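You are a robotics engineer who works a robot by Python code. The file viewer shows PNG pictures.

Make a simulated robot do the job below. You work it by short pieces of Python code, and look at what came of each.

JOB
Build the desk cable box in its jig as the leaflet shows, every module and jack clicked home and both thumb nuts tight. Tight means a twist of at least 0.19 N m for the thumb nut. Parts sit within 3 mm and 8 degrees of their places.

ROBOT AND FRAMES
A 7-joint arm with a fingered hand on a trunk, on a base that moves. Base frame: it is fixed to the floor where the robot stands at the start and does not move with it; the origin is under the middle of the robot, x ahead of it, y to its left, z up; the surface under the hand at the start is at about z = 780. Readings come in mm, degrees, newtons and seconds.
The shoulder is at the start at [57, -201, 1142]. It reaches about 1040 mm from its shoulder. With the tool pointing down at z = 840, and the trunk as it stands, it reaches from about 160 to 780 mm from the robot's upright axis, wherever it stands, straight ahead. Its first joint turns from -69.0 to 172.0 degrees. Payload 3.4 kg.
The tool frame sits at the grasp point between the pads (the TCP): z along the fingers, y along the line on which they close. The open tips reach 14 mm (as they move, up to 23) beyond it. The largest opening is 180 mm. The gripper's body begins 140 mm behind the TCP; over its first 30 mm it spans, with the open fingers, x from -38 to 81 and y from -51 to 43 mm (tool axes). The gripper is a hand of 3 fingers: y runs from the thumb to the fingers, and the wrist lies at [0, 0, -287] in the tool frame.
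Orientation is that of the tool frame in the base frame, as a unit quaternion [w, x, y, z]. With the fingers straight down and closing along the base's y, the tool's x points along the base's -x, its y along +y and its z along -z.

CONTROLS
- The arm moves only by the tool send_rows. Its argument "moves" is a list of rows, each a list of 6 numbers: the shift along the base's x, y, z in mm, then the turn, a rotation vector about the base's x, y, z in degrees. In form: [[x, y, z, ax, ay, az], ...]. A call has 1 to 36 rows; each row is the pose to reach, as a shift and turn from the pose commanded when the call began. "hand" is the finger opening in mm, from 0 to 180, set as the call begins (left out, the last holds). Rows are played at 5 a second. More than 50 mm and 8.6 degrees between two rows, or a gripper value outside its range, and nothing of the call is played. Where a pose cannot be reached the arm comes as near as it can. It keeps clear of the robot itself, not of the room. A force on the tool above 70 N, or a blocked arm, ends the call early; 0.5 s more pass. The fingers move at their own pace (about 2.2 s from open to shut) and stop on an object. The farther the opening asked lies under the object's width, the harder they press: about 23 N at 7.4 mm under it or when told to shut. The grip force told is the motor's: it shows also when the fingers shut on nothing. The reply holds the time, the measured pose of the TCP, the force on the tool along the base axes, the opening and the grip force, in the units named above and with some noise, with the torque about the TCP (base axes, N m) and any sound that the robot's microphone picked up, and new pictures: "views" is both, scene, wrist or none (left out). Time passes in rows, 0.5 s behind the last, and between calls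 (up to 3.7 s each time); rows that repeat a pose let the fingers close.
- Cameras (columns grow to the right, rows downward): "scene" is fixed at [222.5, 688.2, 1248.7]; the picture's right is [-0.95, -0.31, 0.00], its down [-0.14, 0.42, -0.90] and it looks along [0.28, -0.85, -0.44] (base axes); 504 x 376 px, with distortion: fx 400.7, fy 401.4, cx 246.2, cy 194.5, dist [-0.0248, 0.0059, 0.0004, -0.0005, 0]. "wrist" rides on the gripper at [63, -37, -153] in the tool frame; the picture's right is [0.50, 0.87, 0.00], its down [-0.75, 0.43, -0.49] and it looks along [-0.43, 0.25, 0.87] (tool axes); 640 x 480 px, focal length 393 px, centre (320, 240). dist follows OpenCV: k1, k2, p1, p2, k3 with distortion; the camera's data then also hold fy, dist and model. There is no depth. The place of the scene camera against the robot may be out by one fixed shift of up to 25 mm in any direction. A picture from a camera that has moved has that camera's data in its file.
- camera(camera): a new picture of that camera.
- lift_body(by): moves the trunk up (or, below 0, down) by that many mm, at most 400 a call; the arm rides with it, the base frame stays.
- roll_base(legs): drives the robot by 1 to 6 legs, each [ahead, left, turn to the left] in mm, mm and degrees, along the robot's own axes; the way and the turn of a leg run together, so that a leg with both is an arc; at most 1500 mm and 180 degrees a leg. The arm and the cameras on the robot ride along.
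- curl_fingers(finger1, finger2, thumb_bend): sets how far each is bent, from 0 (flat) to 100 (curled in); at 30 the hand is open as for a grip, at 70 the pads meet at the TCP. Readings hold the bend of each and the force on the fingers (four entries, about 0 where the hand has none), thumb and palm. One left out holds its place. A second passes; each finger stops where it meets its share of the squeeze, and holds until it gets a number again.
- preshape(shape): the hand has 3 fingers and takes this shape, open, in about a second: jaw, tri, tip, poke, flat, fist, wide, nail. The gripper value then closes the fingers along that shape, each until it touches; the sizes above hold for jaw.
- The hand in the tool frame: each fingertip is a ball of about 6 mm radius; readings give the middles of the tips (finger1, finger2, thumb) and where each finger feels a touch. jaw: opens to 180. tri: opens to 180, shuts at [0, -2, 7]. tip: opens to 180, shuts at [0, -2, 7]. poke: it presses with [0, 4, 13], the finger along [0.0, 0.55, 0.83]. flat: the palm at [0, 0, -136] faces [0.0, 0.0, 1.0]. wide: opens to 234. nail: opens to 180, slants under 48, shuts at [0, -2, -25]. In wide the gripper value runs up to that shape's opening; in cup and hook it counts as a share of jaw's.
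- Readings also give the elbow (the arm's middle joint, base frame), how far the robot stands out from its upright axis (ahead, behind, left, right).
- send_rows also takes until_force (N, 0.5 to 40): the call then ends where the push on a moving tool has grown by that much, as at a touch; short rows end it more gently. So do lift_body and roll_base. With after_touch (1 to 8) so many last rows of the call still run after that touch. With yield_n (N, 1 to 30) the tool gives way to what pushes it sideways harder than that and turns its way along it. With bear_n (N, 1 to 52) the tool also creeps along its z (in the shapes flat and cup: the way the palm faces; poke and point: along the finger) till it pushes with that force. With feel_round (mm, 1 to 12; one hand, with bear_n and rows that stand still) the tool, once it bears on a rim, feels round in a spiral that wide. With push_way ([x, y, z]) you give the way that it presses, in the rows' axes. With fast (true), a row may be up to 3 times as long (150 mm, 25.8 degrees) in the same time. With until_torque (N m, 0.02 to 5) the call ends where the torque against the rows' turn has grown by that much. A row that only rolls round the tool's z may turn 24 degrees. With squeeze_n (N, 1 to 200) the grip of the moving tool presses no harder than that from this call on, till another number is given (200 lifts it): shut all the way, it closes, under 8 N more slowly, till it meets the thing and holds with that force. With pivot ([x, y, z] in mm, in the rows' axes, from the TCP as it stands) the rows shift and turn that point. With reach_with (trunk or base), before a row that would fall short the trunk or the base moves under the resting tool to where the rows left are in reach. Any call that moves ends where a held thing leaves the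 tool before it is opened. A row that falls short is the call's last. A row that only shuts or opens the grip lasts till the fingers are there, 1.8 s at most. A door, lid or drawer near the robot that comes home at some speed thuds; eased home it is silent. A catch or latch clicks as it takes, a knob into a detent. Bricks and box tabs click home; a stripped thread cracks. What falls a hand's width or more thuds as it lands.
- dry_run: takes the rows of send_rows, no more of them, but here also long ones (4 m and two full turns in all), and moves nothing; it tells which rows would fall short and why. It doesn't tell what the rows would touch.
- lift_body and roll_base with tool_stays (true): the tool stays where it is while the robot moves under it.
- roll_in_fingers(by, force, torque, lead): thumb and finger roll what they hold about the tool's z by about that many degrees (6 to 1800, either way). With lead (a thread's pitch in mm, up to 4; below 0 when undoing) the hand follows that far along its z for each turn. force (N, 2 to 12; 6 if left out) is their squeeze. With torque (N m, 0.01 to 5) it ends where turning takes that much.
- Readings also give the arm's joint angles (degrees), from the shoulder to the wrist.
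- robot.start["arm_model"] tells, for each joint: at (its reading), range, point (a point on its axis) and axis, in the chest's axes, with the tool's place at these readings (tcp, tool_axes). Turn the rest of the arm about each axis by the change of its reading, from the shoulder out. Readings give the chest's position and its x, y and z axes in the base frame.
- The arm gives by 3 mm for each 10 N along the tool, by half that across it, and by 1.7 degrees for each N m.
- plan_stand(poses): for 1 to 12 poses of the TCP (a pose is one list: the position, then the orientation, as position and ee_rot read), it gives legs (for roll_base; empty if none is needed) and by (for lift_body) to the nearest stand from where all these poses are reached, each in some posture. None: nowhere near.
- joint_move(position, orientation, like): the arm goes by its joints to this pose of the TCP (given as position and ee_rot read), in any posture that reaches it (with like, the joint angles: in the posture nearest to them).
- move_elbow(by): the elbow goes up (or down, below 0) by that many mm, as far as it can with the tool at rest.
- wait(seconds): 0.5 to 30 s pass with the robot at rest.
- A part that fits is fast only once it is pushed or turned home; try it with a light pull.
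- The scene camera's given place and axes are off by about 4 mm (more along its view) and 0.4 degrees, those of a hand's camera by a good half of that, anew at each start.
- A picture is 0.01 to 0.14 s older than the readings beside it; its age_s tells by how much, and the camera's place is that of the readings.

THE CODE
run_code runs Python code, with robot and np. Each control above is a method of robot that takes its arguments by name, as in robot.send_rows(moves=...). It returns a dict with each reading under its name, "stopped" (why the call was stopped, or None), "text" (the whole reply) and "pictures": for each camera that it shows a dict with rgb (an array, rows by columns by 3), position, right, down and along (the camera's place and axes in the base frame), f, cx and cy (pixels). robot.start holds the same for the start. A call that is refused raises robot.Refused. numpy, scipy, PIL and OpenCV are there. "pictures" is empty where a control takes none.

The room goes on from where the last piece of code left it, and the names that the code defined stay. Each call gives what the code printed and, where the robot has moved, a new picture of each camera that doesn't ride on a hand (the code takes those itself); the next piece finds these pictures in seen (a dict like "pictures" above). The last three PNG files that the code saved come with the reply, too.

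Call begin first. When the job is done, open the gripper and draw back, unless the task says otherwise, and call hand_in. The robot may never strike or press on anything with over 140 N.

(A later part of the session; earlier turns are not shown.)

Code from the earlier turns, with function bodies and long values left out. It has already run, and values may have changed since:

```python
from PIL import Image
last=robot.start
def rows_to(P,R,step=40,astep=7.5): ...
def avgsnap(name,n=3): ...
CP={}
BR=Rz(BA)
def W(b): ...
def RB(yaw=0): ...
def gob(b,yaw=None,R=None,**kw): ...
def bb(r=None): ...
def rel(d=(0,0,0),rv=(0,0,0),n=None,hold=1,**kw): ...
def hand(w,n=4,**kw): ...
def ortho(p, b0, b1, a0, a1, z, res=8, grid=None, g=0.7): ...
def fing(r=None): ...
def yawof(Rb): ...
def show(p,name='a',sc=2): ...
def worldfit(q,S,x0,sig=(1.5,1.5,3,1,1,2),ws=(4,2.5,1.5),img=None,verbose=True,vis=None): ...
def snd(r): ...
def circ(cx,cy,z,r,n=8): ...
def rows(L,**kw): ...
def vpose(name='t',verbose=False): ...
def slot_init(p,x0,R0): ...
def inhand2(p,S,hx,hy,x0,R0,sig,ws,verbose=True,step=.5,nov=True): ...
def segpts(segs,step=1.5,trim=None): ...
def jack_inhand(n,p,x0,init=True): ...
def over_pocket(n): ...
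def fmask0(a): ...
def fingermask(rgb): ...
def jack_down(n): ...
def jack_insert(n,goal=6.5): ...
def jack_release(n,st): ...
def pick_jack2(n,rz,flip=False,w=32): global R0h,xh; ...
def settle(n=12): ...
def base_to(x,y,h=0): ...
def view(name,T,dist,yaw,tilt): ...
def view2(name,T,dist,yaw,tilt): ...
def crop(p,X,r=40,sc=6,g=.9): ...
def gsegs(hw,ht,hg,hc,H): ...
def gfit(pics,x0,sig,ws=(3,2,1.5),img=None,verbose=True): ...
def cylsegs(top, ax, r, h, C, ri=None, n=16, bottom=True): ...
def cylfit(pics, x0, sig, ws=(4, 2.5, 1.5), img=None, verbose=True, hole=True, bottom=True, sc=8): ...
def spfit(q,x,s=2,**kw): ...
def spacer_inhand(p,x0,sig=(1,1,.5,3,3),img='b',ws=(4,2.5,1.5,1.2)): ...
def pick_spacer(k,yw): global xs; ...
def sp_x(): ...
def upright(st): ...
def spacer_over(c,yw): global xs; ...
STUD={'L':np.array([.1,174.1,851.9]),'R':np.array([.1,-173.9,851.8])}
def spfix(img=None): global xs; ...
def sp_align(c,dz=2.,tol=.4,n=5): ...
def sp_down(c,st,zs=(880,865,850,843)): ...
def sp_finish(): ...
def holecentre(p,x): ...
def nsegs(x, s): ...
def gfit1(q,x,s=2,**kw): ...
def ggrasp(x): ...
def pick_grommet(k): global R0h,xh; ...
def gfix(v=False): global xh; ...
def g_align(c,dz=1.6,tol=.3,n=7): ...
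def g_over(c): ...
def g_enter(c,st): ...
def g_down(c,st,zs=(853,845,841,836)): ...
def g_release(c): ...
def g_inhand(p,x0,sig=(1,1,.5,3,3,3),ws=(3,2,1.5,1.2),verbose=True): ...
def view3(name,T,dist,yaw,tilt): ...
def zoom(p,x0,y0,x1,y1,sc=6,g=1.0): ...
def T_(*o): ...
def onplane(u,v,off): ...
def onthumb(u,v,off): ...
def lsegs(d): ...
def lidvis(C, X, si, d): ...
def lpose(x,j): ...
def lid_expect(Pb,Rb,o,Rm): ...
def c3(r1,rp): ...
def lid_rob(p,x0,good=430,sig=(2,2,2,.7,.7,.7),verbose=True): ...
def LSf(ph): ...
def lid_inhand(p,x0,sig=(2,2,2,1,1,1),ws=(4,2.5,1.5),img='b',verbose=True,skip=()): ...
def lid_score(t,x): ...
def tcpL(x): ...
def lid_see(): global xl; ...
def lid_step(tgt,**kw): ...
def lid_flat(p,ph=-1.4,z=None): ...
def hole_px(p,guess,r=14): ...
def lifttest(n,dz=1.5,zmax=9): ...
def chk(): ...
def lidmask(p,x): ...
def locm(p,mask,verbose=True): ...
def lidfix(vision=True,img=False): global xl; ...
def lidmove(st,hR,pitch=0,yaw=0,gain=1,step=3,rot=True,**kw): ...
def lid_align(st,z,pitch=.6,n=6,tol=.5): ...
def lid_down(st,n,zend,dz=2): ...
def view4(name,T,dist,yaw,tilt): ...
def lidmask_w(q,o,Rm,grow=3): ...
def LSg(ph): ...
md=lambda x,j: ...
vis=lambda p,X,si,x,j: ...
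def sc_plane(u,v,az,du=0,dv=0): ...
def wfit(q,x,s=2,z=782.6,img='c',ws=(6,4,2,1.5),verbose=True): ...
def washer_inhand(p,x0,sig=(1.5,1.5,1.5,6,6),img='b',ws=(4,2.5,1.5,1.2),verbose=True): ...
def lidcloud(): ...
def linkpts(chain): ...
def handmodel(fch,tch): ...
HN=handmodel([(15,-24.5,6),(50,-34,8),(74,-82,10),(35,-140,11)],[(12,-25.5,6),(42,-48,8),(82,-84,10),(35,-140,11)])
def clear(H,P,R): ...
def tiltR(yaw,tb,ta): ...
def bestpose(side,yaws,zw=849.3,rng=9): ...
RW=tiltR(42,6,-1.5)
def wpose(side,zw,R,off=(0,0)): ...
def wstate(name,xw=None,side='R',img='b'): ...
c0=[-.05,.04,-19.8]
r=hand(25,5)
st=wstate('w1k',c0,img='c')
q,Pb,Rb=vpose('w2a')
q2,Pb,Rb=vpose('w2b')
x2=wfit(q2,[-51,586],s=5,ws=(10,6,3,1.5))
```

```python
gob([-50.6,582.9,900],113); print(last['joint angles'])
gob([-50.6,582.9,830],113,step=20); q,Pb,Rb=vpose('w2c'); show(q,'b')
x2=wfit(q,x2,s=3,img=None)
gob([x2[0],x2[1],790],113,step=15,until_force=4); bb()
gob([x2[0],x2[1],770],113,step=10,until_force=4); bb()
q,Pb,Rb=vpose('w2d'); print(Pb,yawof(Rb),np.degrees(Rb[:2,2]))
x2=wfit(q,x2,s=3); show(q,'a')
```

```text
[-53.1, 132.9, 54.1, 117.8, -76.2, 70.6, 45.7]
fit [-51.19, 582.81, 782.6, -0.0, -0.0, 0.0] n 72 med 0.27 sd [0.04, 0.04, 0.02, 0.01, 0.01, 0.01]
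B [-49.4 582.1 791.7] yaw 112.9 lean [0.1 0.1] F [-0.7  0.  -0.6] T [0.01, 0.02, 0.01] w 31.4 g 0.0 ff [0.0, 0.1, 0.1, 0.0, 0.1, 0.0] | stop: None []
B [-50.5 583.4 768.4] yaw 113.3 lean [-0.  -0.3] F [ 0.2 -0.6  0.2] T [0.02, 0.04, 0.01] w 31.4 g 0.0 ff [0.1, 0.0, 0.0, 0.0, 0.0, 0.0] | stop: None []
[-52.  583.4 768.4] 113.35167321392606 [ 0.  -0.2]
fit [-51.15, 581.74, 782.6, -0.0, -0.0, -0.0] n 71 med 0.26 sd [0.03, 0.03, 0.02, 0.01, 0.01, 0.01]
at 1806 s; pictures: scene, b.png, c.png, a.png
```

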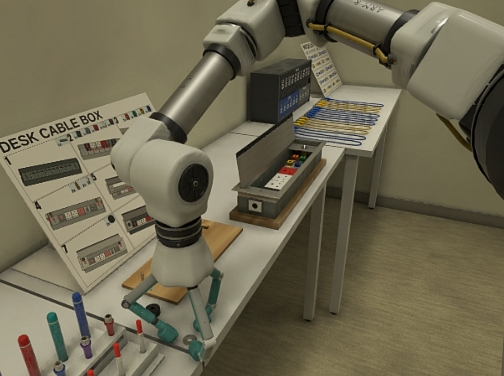

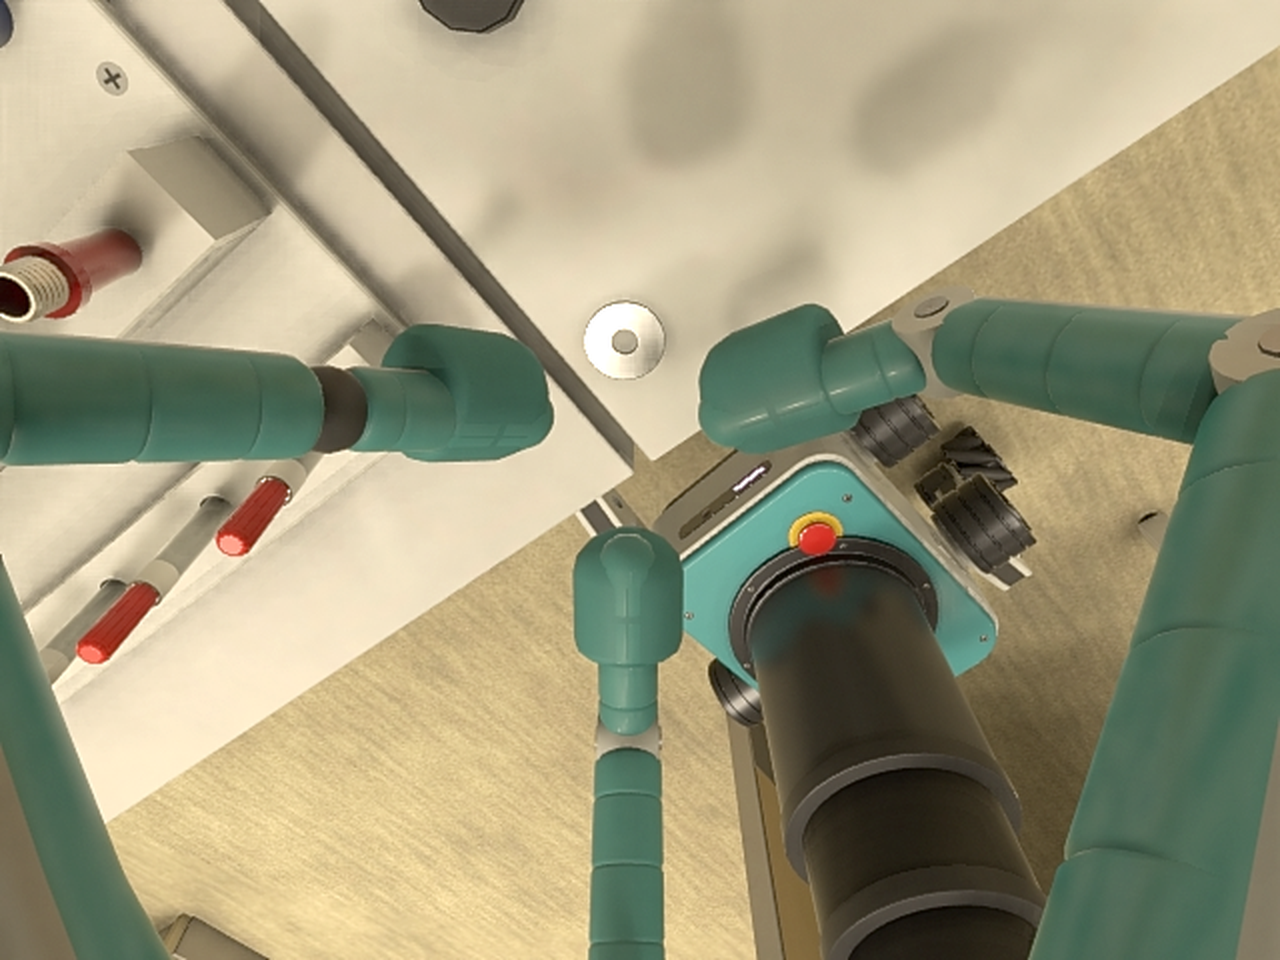

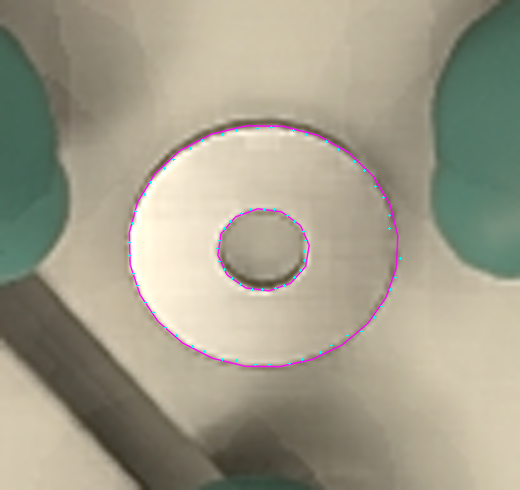

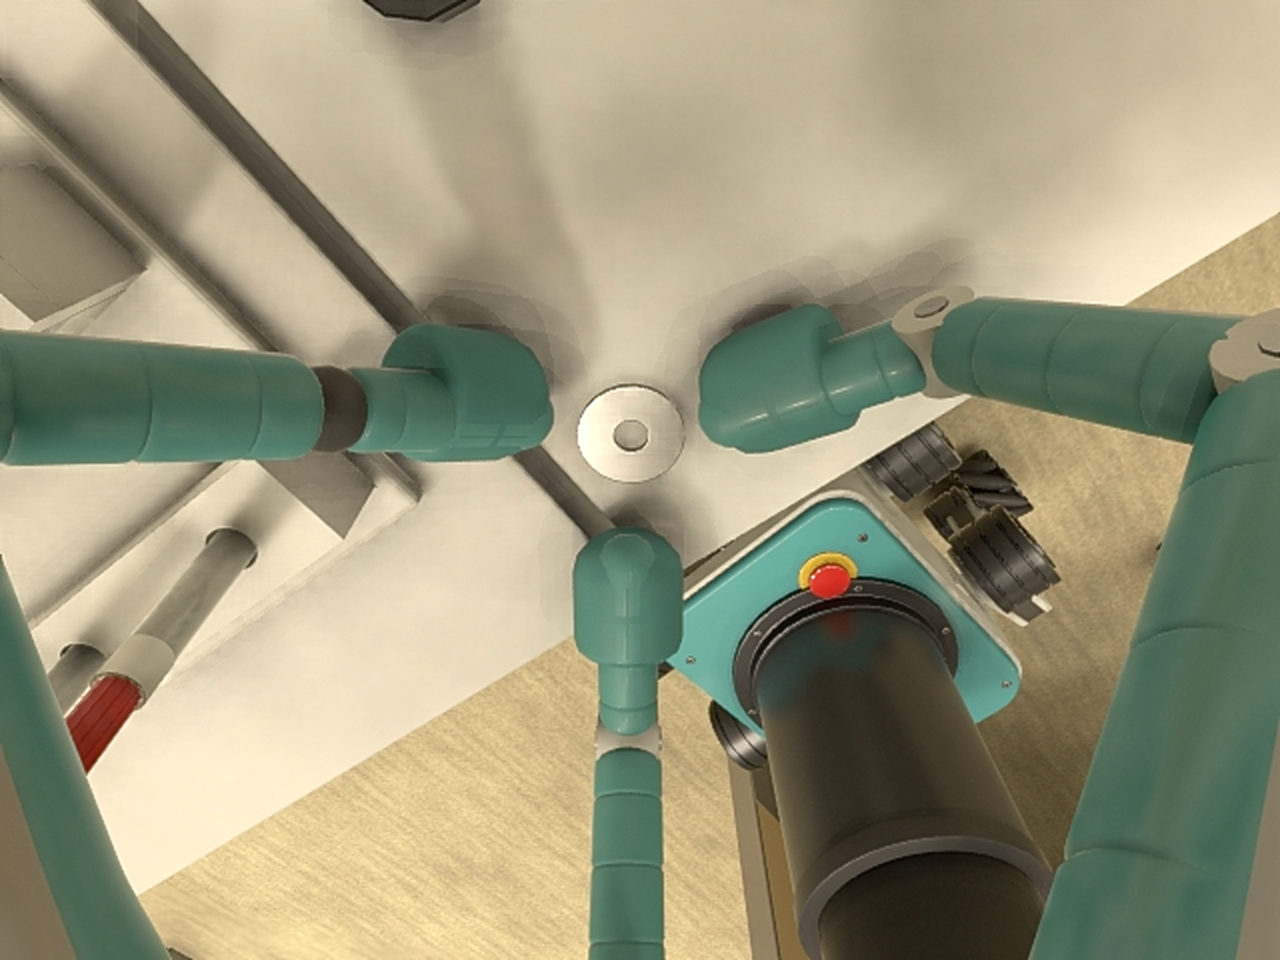

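```python
rel([0.85,-1.7,-2],n=2,hold=3); bb()
q,Pb,Rb=vpose('w2e'); x2=wfit(q,x2,s=3,img=None); print(Pb,x2-Pb[:2])
assert np.linalg.norm(x2-Pb[:2])<1.6
r=rows([[0,0,0]]*8,bear_n=3); bb(); fing(); print(snd(r))
r=rows([[0,0,0]]*8,bear_n=3,hand=0,squeeze_n=5); bb(); fing(); print(snd(r))
rows([[0,0,4],[0,0,10],[0,0,16],[0,0,16],[0,0,16]]); bb(); fing()
p=avgsnap('w2f'); show(p,'a'); xw=washer_inhand(p,[0,0,-19.8,0,0])
```

```text
B [-49.5 582.  767.4] yaw 113.3 lean [-0.  -0.3] F [ 0.1 -0.4 -0.1] T [-0.02, 0.04, -0.02] w 31.4 g 0.1 ff [0.1, 0.0, 0.0, 0.0, 0.1, 0.1] | stop: None []
fit [-49.32, 583.05, 782.6, -0.0, -0.0, 0.0] n 72 med 0.26 sd [0.03, 0.03, 0.02, 0.01, 0.01, 0.01]
[-49.5 582.2 767.8] [0.2 0.8]
B [-50.4 581.1 762.4] yaw 113.3 lean [ 0.1 -0.2] F [ 0.5 -0.   3.1] T [0.03, -0.05, -0.01] w 31.7 g 0.2 ff [0.2, 0.1, 0.0, 0.0, 3.2, 0.0] | stop: None []
  tips [[19.9, 10.7, -24.1], [-18.8, 11.3, -24.0], [-0.4, -22.3, -25.7]] touch [None, None, [-1.0, -21.1, -18.3]] ff [0.2, 0.1, 0.0, 0.0, 3.2, 0.0] g 0.2
[]
B [-50.9 581.4 762.4] yaw 113.3 lean [-0.  -0.3] F [-0.9  1.   2.5] T [-0.02, 0.01, 0.01] w 14.2 g 5.1 ff [5.5, 5.9, 0.1, 0.0, 5.4, 0.0] | stop: None []
  tips [[12.8, 6.4, -23.7], [-11.7, 6.7, -23.8], [0.2, -14.1, -24.7]] touch [[7.3, 6.1, -19.3], [-9.3, 4.6, -18.6], [-1.5, -12.0, -18.9]] ff [5.5, 5.9, 0.1, 0.0, 5.4, 0.0] g 5.1
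[]
B [-51.  581.9 776. ] yaw 113.3 lean [-0.  -0.3] F [ 0.4 -0.1 -0.1] T [-0.01, -0.01, 0.02] w 14.1 g 4.8 ff [6.1, 5.2, 0.0, 0.0, 4.5, 0.0] | stop: None []
  tips [[12.8, 6.4, -23.7], [-11.7, 6.7, -23.8], [0.2, -14.1, -24.7]] touch [[8.5, 6.4, -19.3], [-10.2, 3.3, -18.6], [-1.6, -11.9, -19.1]] ff [6.1, 5.2, 0.0, 0.0, 4.5, 0.0] g 4.8
fit [-0.97, -0.33, -18.73, 1.85, -0.68] n 41 med 0.11 sd [0.43, 0.23, 0.91, 1.09, 0.99]
at 1813 s; pictures: scene, a.png, b.png
```

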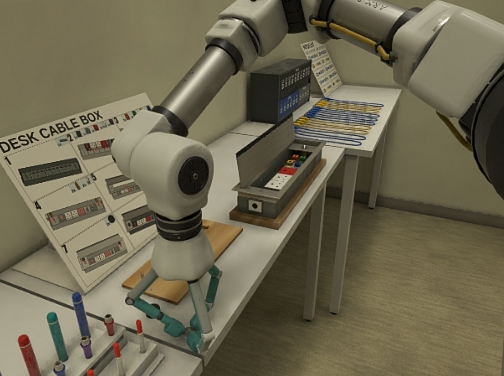

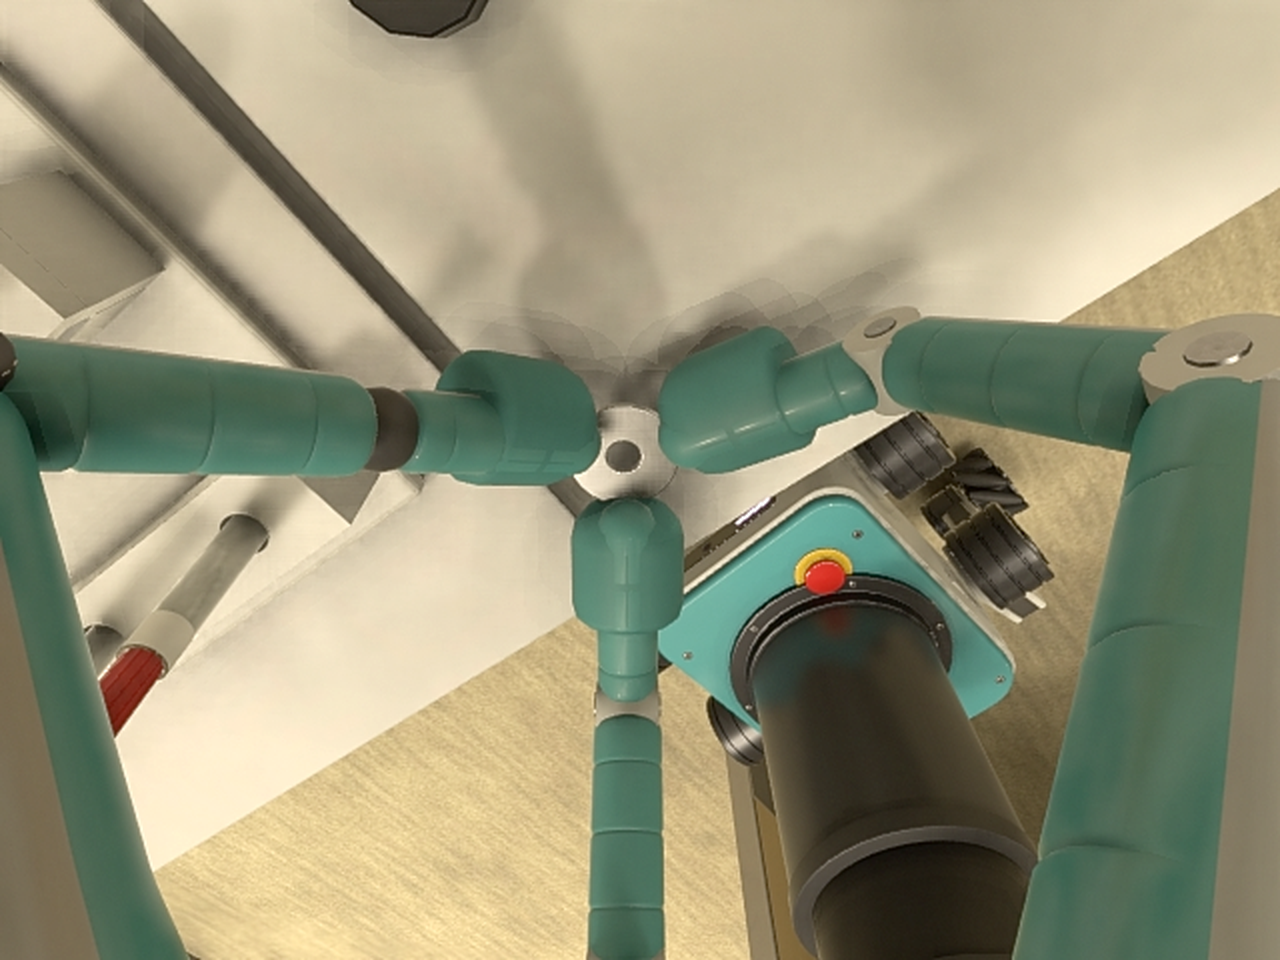

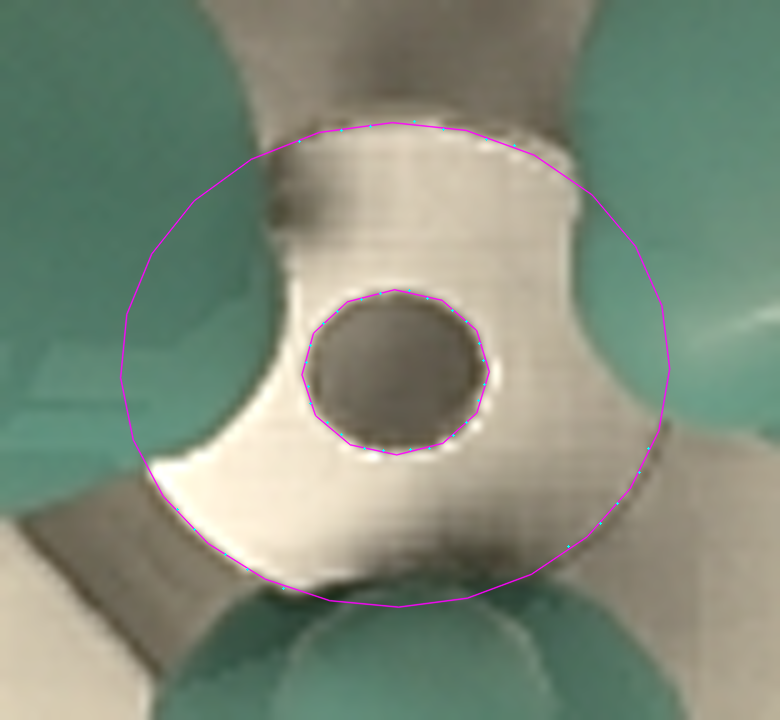

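```python
rows([[0,0,8*i] for i in range(1,9)]); gob([-51,570,965],113,step=20); gob([0,480,975],150,step=25); bb()
for rng in (4.5,6,7.5):
    for r in bestpose('L',range(250,270,3),zw=849,rng=rng)[:3]: print(rng,r)
base_to(15,230,0); bb(); fing(); print(last['joint angles'])
```

```text
B [  1.2 479.9 976.3] yaw 149.9 lean [-0.3  0.2] F [-0.3 -0.4 -0.9] T [-0.01, 0.06, 0.05] w 13.5 g 5.4 ff [4.8, 5.7, 0.0, 0.0, 5.5, 0.1] | stop: None []
4.5 (-1.97, 253, -4.5, -4.5, [[-2.0, 0.3], [24.8, 19.0], [5.9, 43.9]])
4.5 (-2.52, 256, -4.5, -4.5, [[-2.5, 2.8], [22.1, 16.3], [5.5, 44.0]])
4.5 (-2.63, 253, -3.0, -4.5, [[-2.6, -0.0], [24.4, 18.6], [7.1, 43.7]])
6 (-1.3, 256, -6.0, -6.0, [[-1.3, 2.9], [22.4, 16.5], [4.4, 44.2]])
6 (-1.35, 253, -6.0, -4.5, [[-1.3, 0.6], [25.2, 19.4], [4.7, 44.0]])
6 (-1.53, 253, -6.0, -6.0, [[-0.6, 0.5], [25.1, 19.1], [4.9, 44.0]])
7.5 (-0.05, 256, -7.5, -7.5, [[-0.0, 3.0], [22.6, 16.7], [3.4, 44.3]])
7.5 (-0.58, 256, -6.0, -7.5, [[-0.6, 2.7], [22.2, 16.3], [4.6, 44.2]])
7.5 (-0.62, 259, -7.5, -7.5, [[-0.6, 5.5], [19.9, 14.0], [2.9, 44.5]])
base [19.3, 232.7, -0.1] None [ 27.9 266.8 979.5] 2
B [ 27.9 266.8 979.5] yaw 149.7 lean [-0.3  0.3] F [0.4 0.  0. ] T [-0.01, 0.01, 0.01] w 13.5 g 5.2 ff [4.1, 5.0, 0.1, 0.0, 6.2, 0.1] | stop: None []
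  tips [[11.5, 6.6, -24.3], [-11.7, 7.4, -24.0], [0.2, -14.1, -24.7]] touch [[8.2, 5.4, -17.5], [-8.7, 6.3, -19.0], [-2.3, -11.7, -18.5]] ff [4.1, 5.0, 0.1, 0.0, 6.2, 0.1] g 5.2
[-38.5, 120.9, 50.4, 109.2, -69.3, 84.3, -11.6]
at 1827 s; pictures: scene
```

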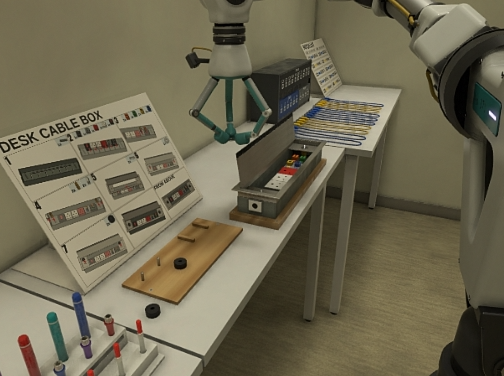

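```python
gob([-10,200,975],205,step=25); gob([-10,174,965],256,step=25); print(last['joint angles'])
LW=tiltR(256,-7.5,-7.5)
print(robot.dry_run(moves=rows_to(W(wpose('L',847,LW)),BR@LW))['text'])
for z in (849,860,880,900,930,960):
    print(z,clear(HN,wpose('L',z,LW,(-6 if z>870 else 0,0)),LW).min(0).round(1))
gob(wpose('L',950,LW,(-10,0)),R=BR@LW,step=15); gob(wpose('L',890,LW,(-8,0)),R=BR@LW,step=15,until_force=3); bb(); fing(); print(last['joint angles'])
p=avgsnap('w2g'); xw=washer_inhand(p,[-.6,-.4,-19.6,1,-1],sig=(1,1,.3,3,3),img='c'); c0=xw[:3]
st=wstate('w2h',c0,'L'); show(st['q'],'a')
```

```text
[-35.5, 102.9, 51.8, 114.2, -77.8, 94.2, -124.8]
every row is in reach
fingertips at the last pose, as now bent (base frame): [[455.0, -109.0, 853.0], [447.0, -132.0, 849.0], [432.0, -113.0, 851.0]]
849 [0.5 3.  4.3]
860 [ 9.9  3.8 15.3]
880 [27.3 10.3 35.3]
900 [45.4 12.1 55.3]
930 [73.6 17.  85.3]
960 [102.4  38.3 115.3]
B [ -6.  175.4 870.9] yaw -103.3 lean [7.4 7.3] F [-0.3  0.3 -1.1] T [-0.02, -0.0, 0.0] w 13.5 g 4.9 ff [5.4, 4.3, 0.0, 0.2, 4.0, 0.0] | stop: None []
  tips [[11.5, 5.9, -23.4], [-11.7, 7.4, -24.0], [-0.5, -12.6, -25.2]] touch [[9.0, 4.9, -17.6], [-10.0, 2.2, -18.9], [-1.8, -11.5, -18.2]] ff [5.4, 4.3, 0.0, 0.2, 4.0, 0.0] g 4.9
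[-38.8, 91.4, 44.9, 119.7, -88.3, 79.0, -128.9]
fit [-0.5, -0.86, -19.63, 0.05, 0.51] n 38 med 0.22 sd [0.15, 0.09, 0.29, 1.27, 0.82]
loc inliers 435 452 shift [-0.4 -1.  -1.5]
tool [ -4.5 174.2 870.3] washer(mod) [ -8.  171.4 889.4]  (screws) [ -7.9 172.3 891. ]  (kin) [ -9.7 172.7 890. ]
at 1837 s; pictures: scene, c.png, b.png, a.png
```

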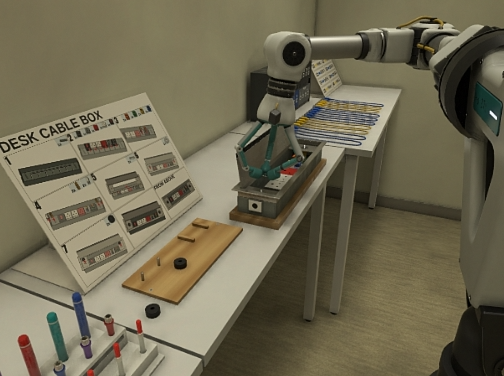

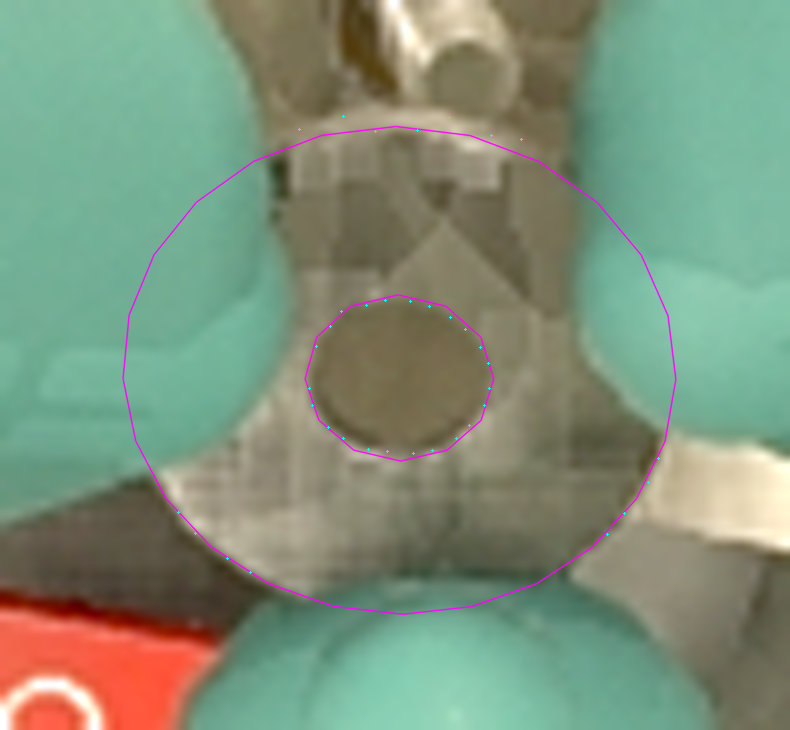

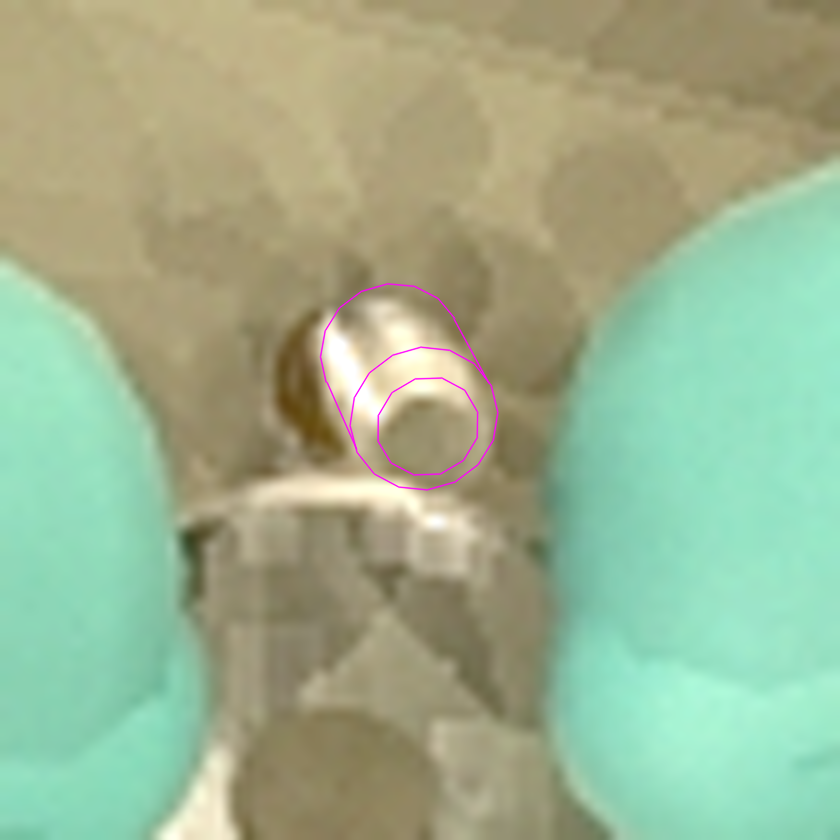

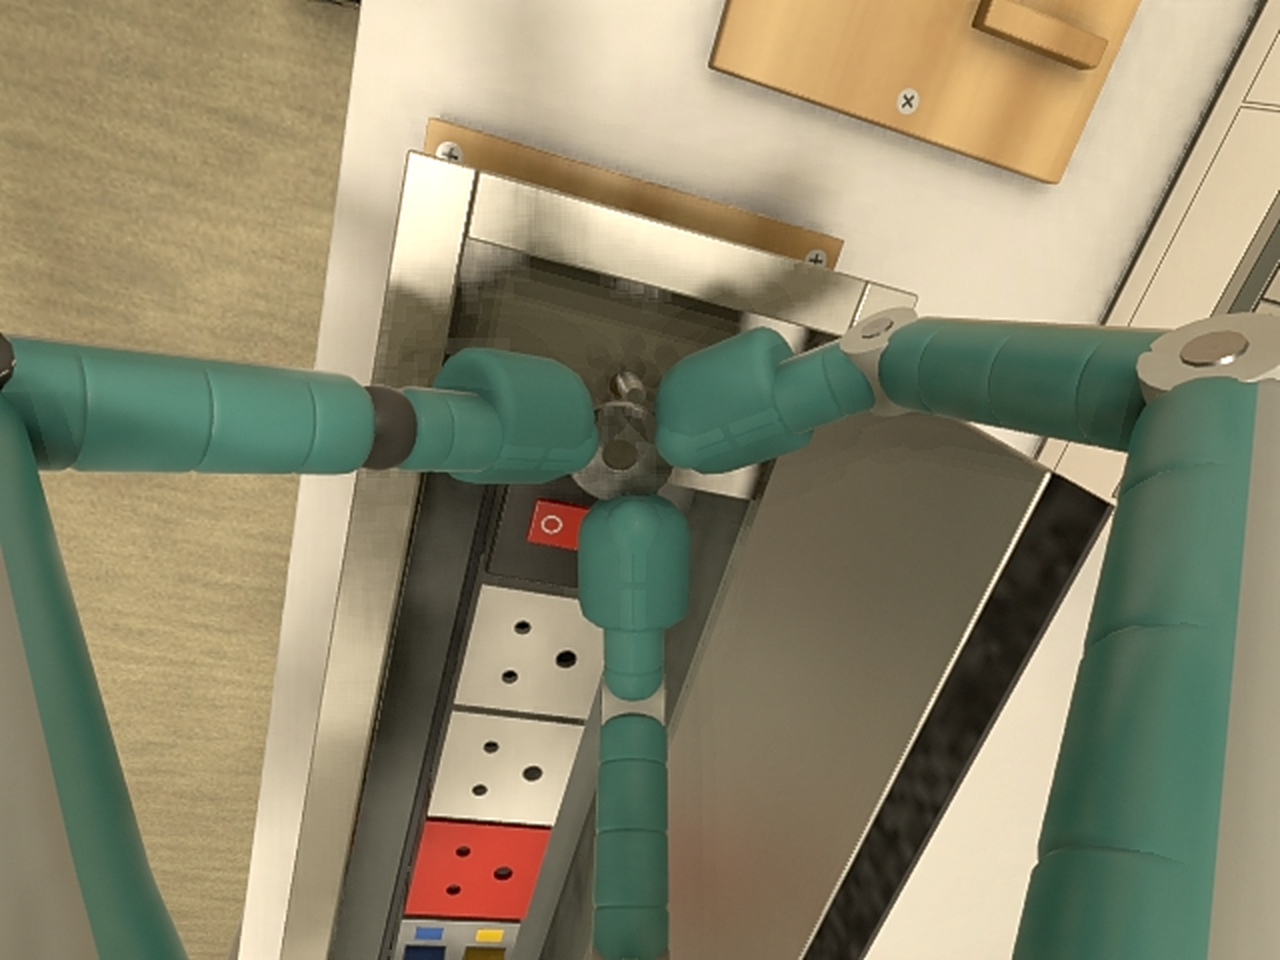

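```python
d=np.array([-1.5,173.9,869])-st['w']; r=rel(d,n=6,hold=3,until_force=2.5); bb()
st=wstate('w2i',c0,'L',img='c')
d=np.array([0.1,173.9,858.5])-st['w']; r=rel(d,n=4,hold=3,until_force=2.5); bb(); fing()
p=avgsnap('w2j'); xw=washer_inhand(p,xw,sig=(1,1,.1,3,3),img='a'); c0=xw[:3]
st=wstate('w2k',c0,'L')
```

```text
B [  0.3 178.3 852.6] yaw -103.3 lean [7.3 7.2] F [ 0.5 -0.  -0.3] T [0.03, 0.0, 0.03] w 14.1 g 5.0 ff [3.9, 4.7, 0.1, 0.0, 5.1, 0.1] | stop: None []
loc inliers 323 350 shift [-0.4 -1.   0.1]
tool [  1.3 177.7 850.6] washer(mod) [ -2.1 174.9 869.7]  (screws) [ -1.9 176.  869.6]  (kin) [ -3.2 175.7 871.7]
B [  2.1 177.7 841. ] yaw -103.3 lean [7.4 7.3] F [ 0.4 -0.6 -0.5] T [0.0, 0.0, 0.0] w 14.3 g 5.0 ff [4.0, 5.5, 0.0, 0.1, 6.0, 0.0] | stop: None []
  tips [[11.8, 6.2, -24.6], [-11.9, 6.7, -23.8], [-0.5, -12.6, -24.4]] touch [[7.9, 4.9, -18.7], [-8.0, 5.5, -18.6], [-1.5, -11.6, -17.6]] ff [4.0, 5.5, 0.0, 0.1, 6.0, 0.0] g 5.0
fit [-0.81, -1.41, -19.63, -3.67, -0.18] n 37 med 0.34 sd [0.06, 0.07, 0.1, 1.5, 0.62]
loc inliers 280 313 shift [ 0.5 -2.1 -0.7]
tool [  3.4 176.8 840.2] washer(mod) [ -0.6 173.9 859.2]  (screws) [ -1.5 175.9 859.9]  (kin) [ -2.  174.7 860. ]
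at 1842 s; pictures: scene, c.png, a.png, b.png
```

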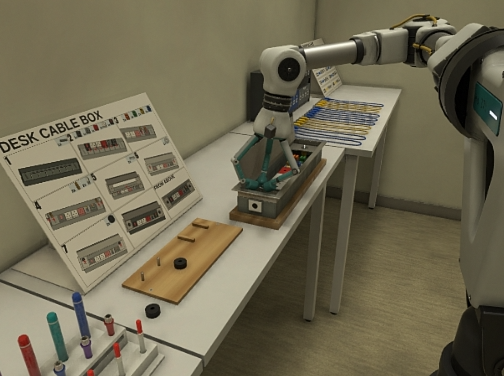

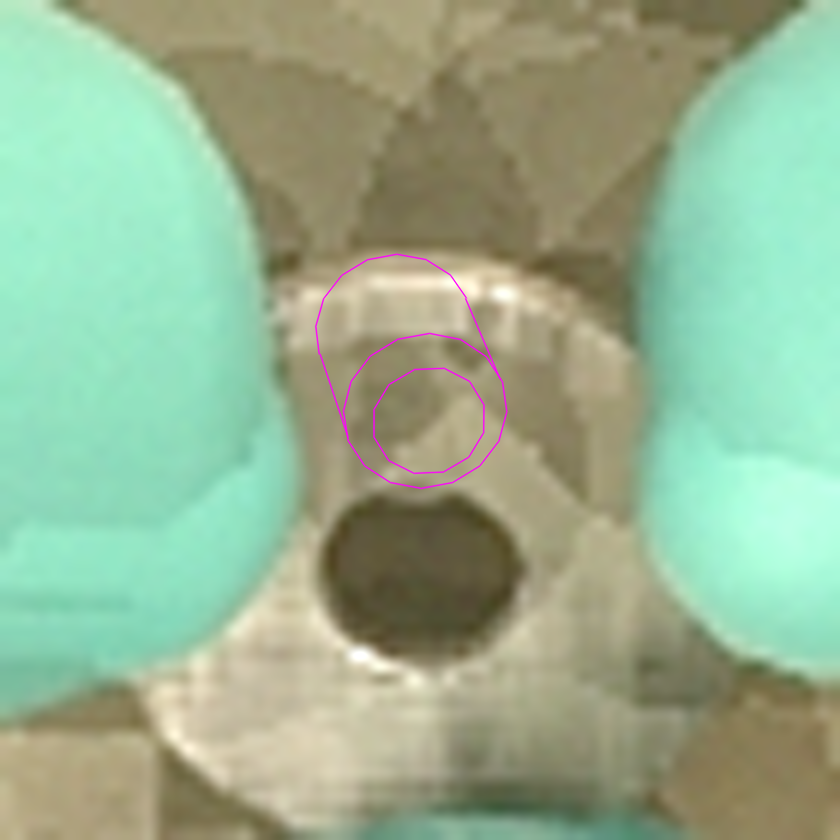

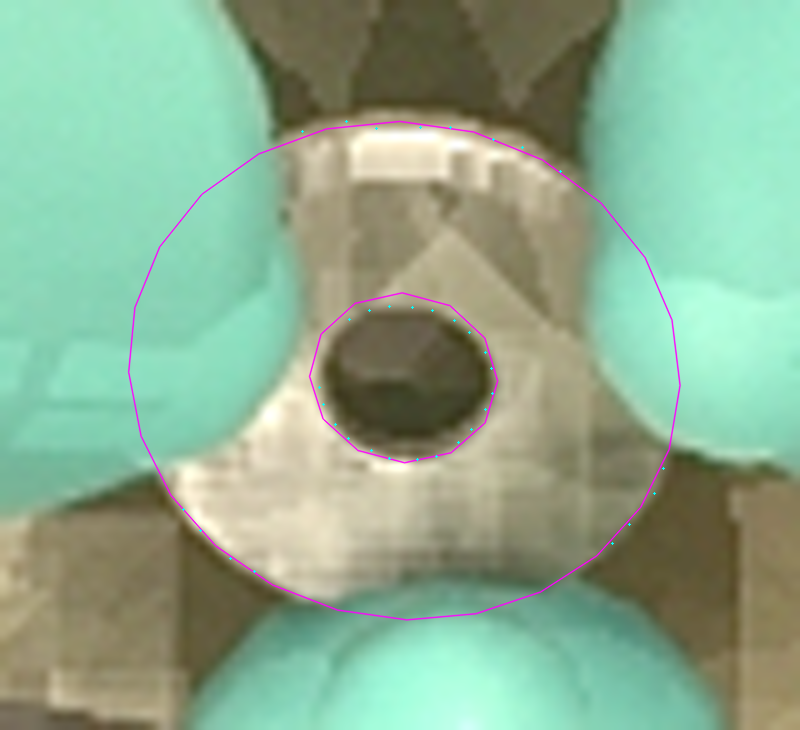

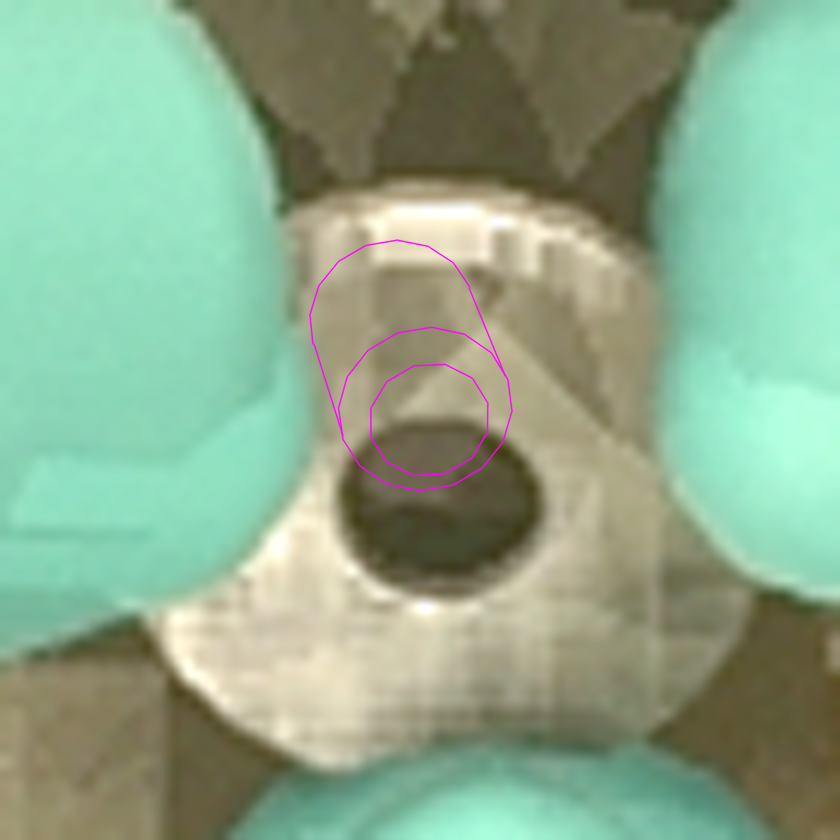

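```python
r=rel([0.8,0,-5.3],n=4,hold=3,until_force=1.8); bb(); fing()
p=avgsnap('w2l'); xw=washer_inhand(p,xw,sig=(1,1,.1,3,3),img='a'); c0=xw[:3]
st=wstate('w2m',c0,'L')
```

```text
B [  3.1 176.7 835.4] yaw -103.3 lean [7.4 7.3] F [-1.6 -0.3 -0.1] T [-0.0, 0.02, -0.01] w 14.3 g 3.0 ff [2.4, 4.5, 0.0, 0.2, 4.3, 0.1] | stop: None []
  tips [[12.1, 7.5, -24.0], [-12.0, 6.8, -24.5], [-0.5, -12.6, -24.4]] touch [[8.5, 5.4, -18.2], [-9.1, 6.0, -17.9], [-1.9, -11.9, -18.2]] ff [2.4, 4.5, 0.0, 0.2, 4.3, 0.1] g 3.0
fit [-0.32, -1.3, -19.64, -3.92, -2.0] n 34 med 0.31 sd [0.07, 0.06, 0.1, 1.39, 0.76]
loc inliers 261 296 shift [ 0.1 -0.5 -0.4]
tool [  4.6 176.5 834.9] washer(mod) [  0.8 173.9 854. ]  (screws) [  0.5 174.4 854.5]  (kin) [ -0.8 174.2 854.6]
at 1845 s; pictures: scene, a.png, b.png
```

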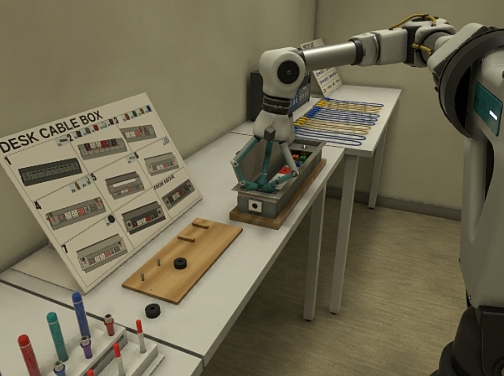

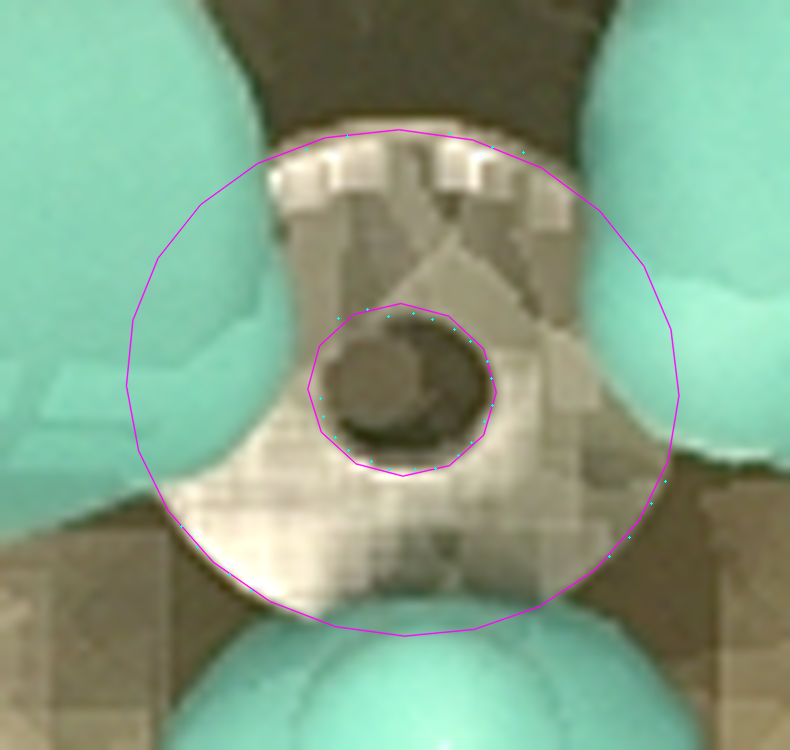

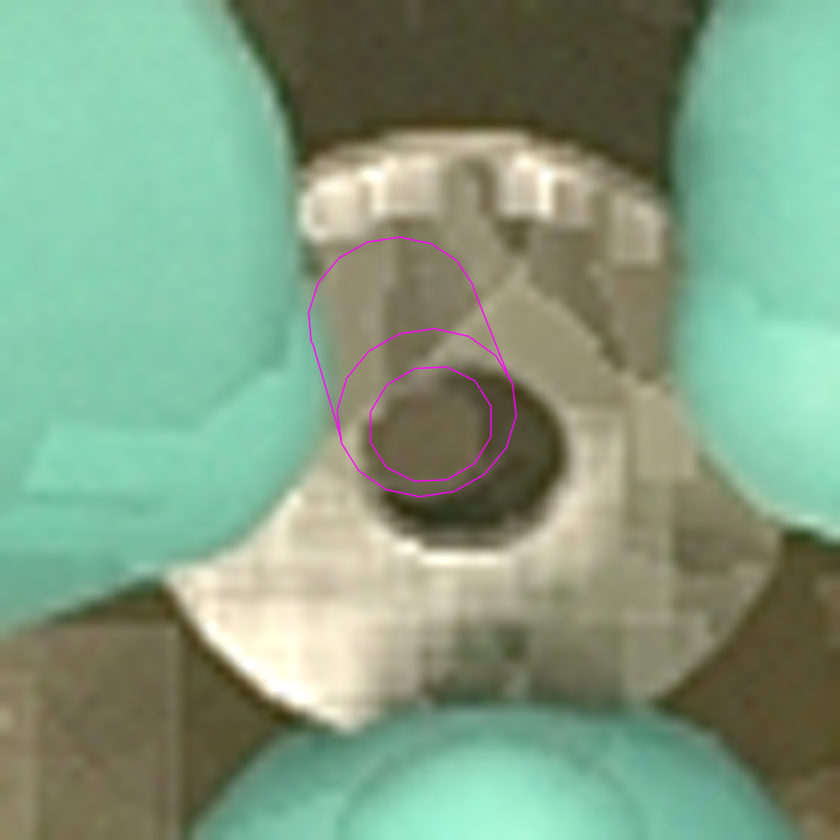

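```python
r=rows([[-.9,-.1,0],[-.9,-.1,0],[-.9,-.1,-1.2],[-.9,-.1,-2.4],[-.9,-.1,-3.6],[-.9,-.1,-4.8],[-.9,-.1,-6],[-.9,-.1,-6],[-.9,-.1,-6]],until_force=1.8); bb(); fing()
st=wstate('w2n',c0,'L')
```

```text
B [  4.5 177.2 834.6] yaw -103.3 lean [7.4 7.3] F [-0.7 -0.3  0.5] T [0.0, -0.02, 0.01] w 14.1 g 4.3 ff [3.9, 3.6, 0.0, 0.1, 4.4, 0.0] | stop: stopped in row 7: the force on the tool changed by as much as was asked; the commanded pose now lies on the row's line, as far along as the tool got []
  tips [[12.1, 7.5, -24.0], [-12.0, 6.8, -24.5], [-0.5, -12.6, -24.4]] touch [[8.6, 4.7, -18.7], [-9.9, 2.9, -19.4], [-1.8, -12.0, -18.0]] ff [3.9, 3.6, 0.0, 0.1, 4.4, 0.0] g 4.3
loc inliers 248 278 shift [ 0.1 -1.1 -0.5]
tool [  3.3 176.3 832.7] washer(mod) [ -0.6 173.8 851.8]  (screws) [ -0.9 174.8 852.4]  (kin) [ -0.1 175.  852.6]
at 1847 s; pictures: scene, b.png
```

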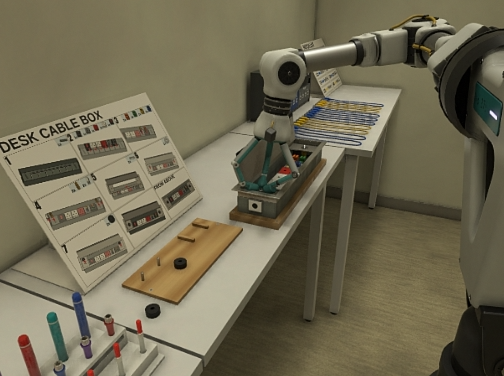

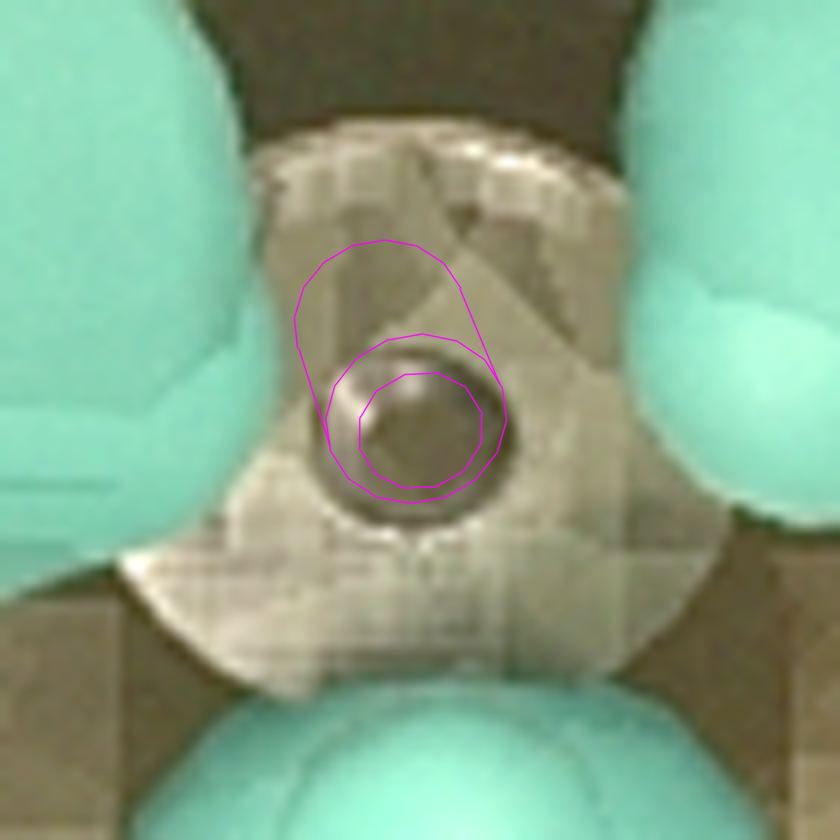

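```python
r=rel([0,0,-4],n=5,hold=3,until_force=2); bb(); fing()
st=wstate('w2o',c0,'L')
```

```text
B [  3.  176.6 828. ] yaw -103.3 lean [7.4 7.3] F [-1.1  0.1  0. ] T [0.01, 0.01, 0.01] w 13.8 g 4.5 ff [5.1, 4.5, 0.0, 0.0, 4.1, 0.0] | stop: None []
  tips [[12.1, 7.5, -24.0], [-11.8, 7.6, -23.8], [-0.5, -12.6, -24.4]] touch [[7.9, 6.8, -19.1], [-8.7, 4.2, -17.5], [-2.3, -12.3, -18.5]] ff [5.1, 4.5, 0.0, 0.0, 4.1, 0.0] g 4.5
loc inliers 241 275 shift [-1.2 -1.2 -0.7]
tool [  3.8 176.1 828. ] washer(mod) [  0.  173.6 847.1]  (screws) [  1.  174.9 847.9]  (kin) [ -0.7 174.1 847.1]
at 1850 s; pictures: scene, b.png
```

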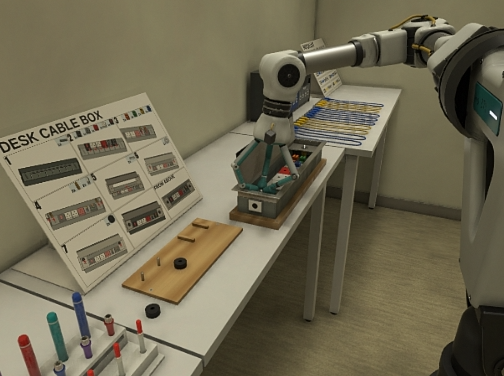

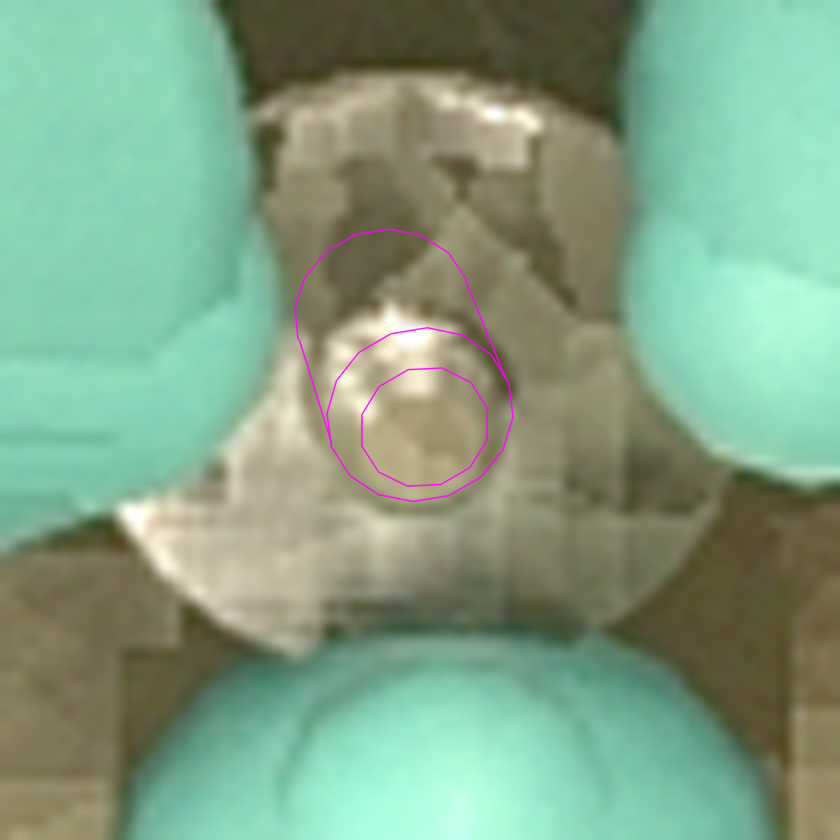

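```python
r=hand(24,5); bb(); fing(); print(snd(r))
st=wstate('w2p',c0,'L')
rel([-2,0,15],n=4,hold=1); rel([-6,-3,35],n=3,hold=2); bb()
hand(44,3)
st=wstate('w2q',c0,'L',img='c'); show(st['q'],'a')
for nm,side in (('w2p','L'),('w2q','L'),('w1j','R'),('w1k','R')):
    S=np.concatenate([circ(0,0,0,10.9,24)])
    print(nm,worldfit(CP[nm],S,[*STUD[side][:2],843.5,0,0,0],sig=(.4,.4,1.5,2,2,.01),ws=(3,2,1.5),verbose=False).round(2))
```

```text
B [  3.2 176.7 828.1] yaw -103.3 lean [7.4 7.3] F [ 0.  -0.3  0.4] T [0.0, -0.03, -0.02] w 24.1 g 0.1 ff [0.1, 0.0, 0.0, 0.1, 0.0, 0.0] | stop: None []
  tips [[16.1, 8.5, -25.3], [-15.7, 9.5, -25.0], [0.4, -17.8, -24.9]] touch None ff [0.1, 0.0, 0.0, 0.1, 0.0, 0.0] g 0.1
[]
loc inliers 239 276 shift [-1.1 -1.2 -0.7]
tool [  4.  176.2 828.1] washer(mod) [  0.2 173.7 847.2]  (screws) [  1.  174.9 847.9]  (kin) [ -0.7 174.2 847.2]
B [ -5.9 173.5 877.8] yaw -103.3 lean [7.4 7.3] F [ 0.  -0.9 -0.7] T [-0.01, -0.0, -0.02] w 24.1 g 0.0 ff [0.1, 0.0, 0.0, 0.0, 0.0, 0.1] | stop: None []
loc inliers 434 459 shift [ 0.3 -1.  -1. ]
tool [ -5.2 173.2 877.2] washer(mod) [ -9.  170.6 896.3]  (screws) [ -9.6 171.6 897.3]  (kin) [ -9.6 170.8 897.1]
w2p [  0.1 174.1 843.5   0.    0.    0. ]
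w2q [  0.1 174.1 843.5   0.    0.    0. ]
w1j [   0.1 -173.9  843.5    0.     0.     0. ]
w1k [   0.1 -173.9  843.5    0.     0.     0. ]
at 1856 s; pictures: scene, b.png, c.png, a.png
```

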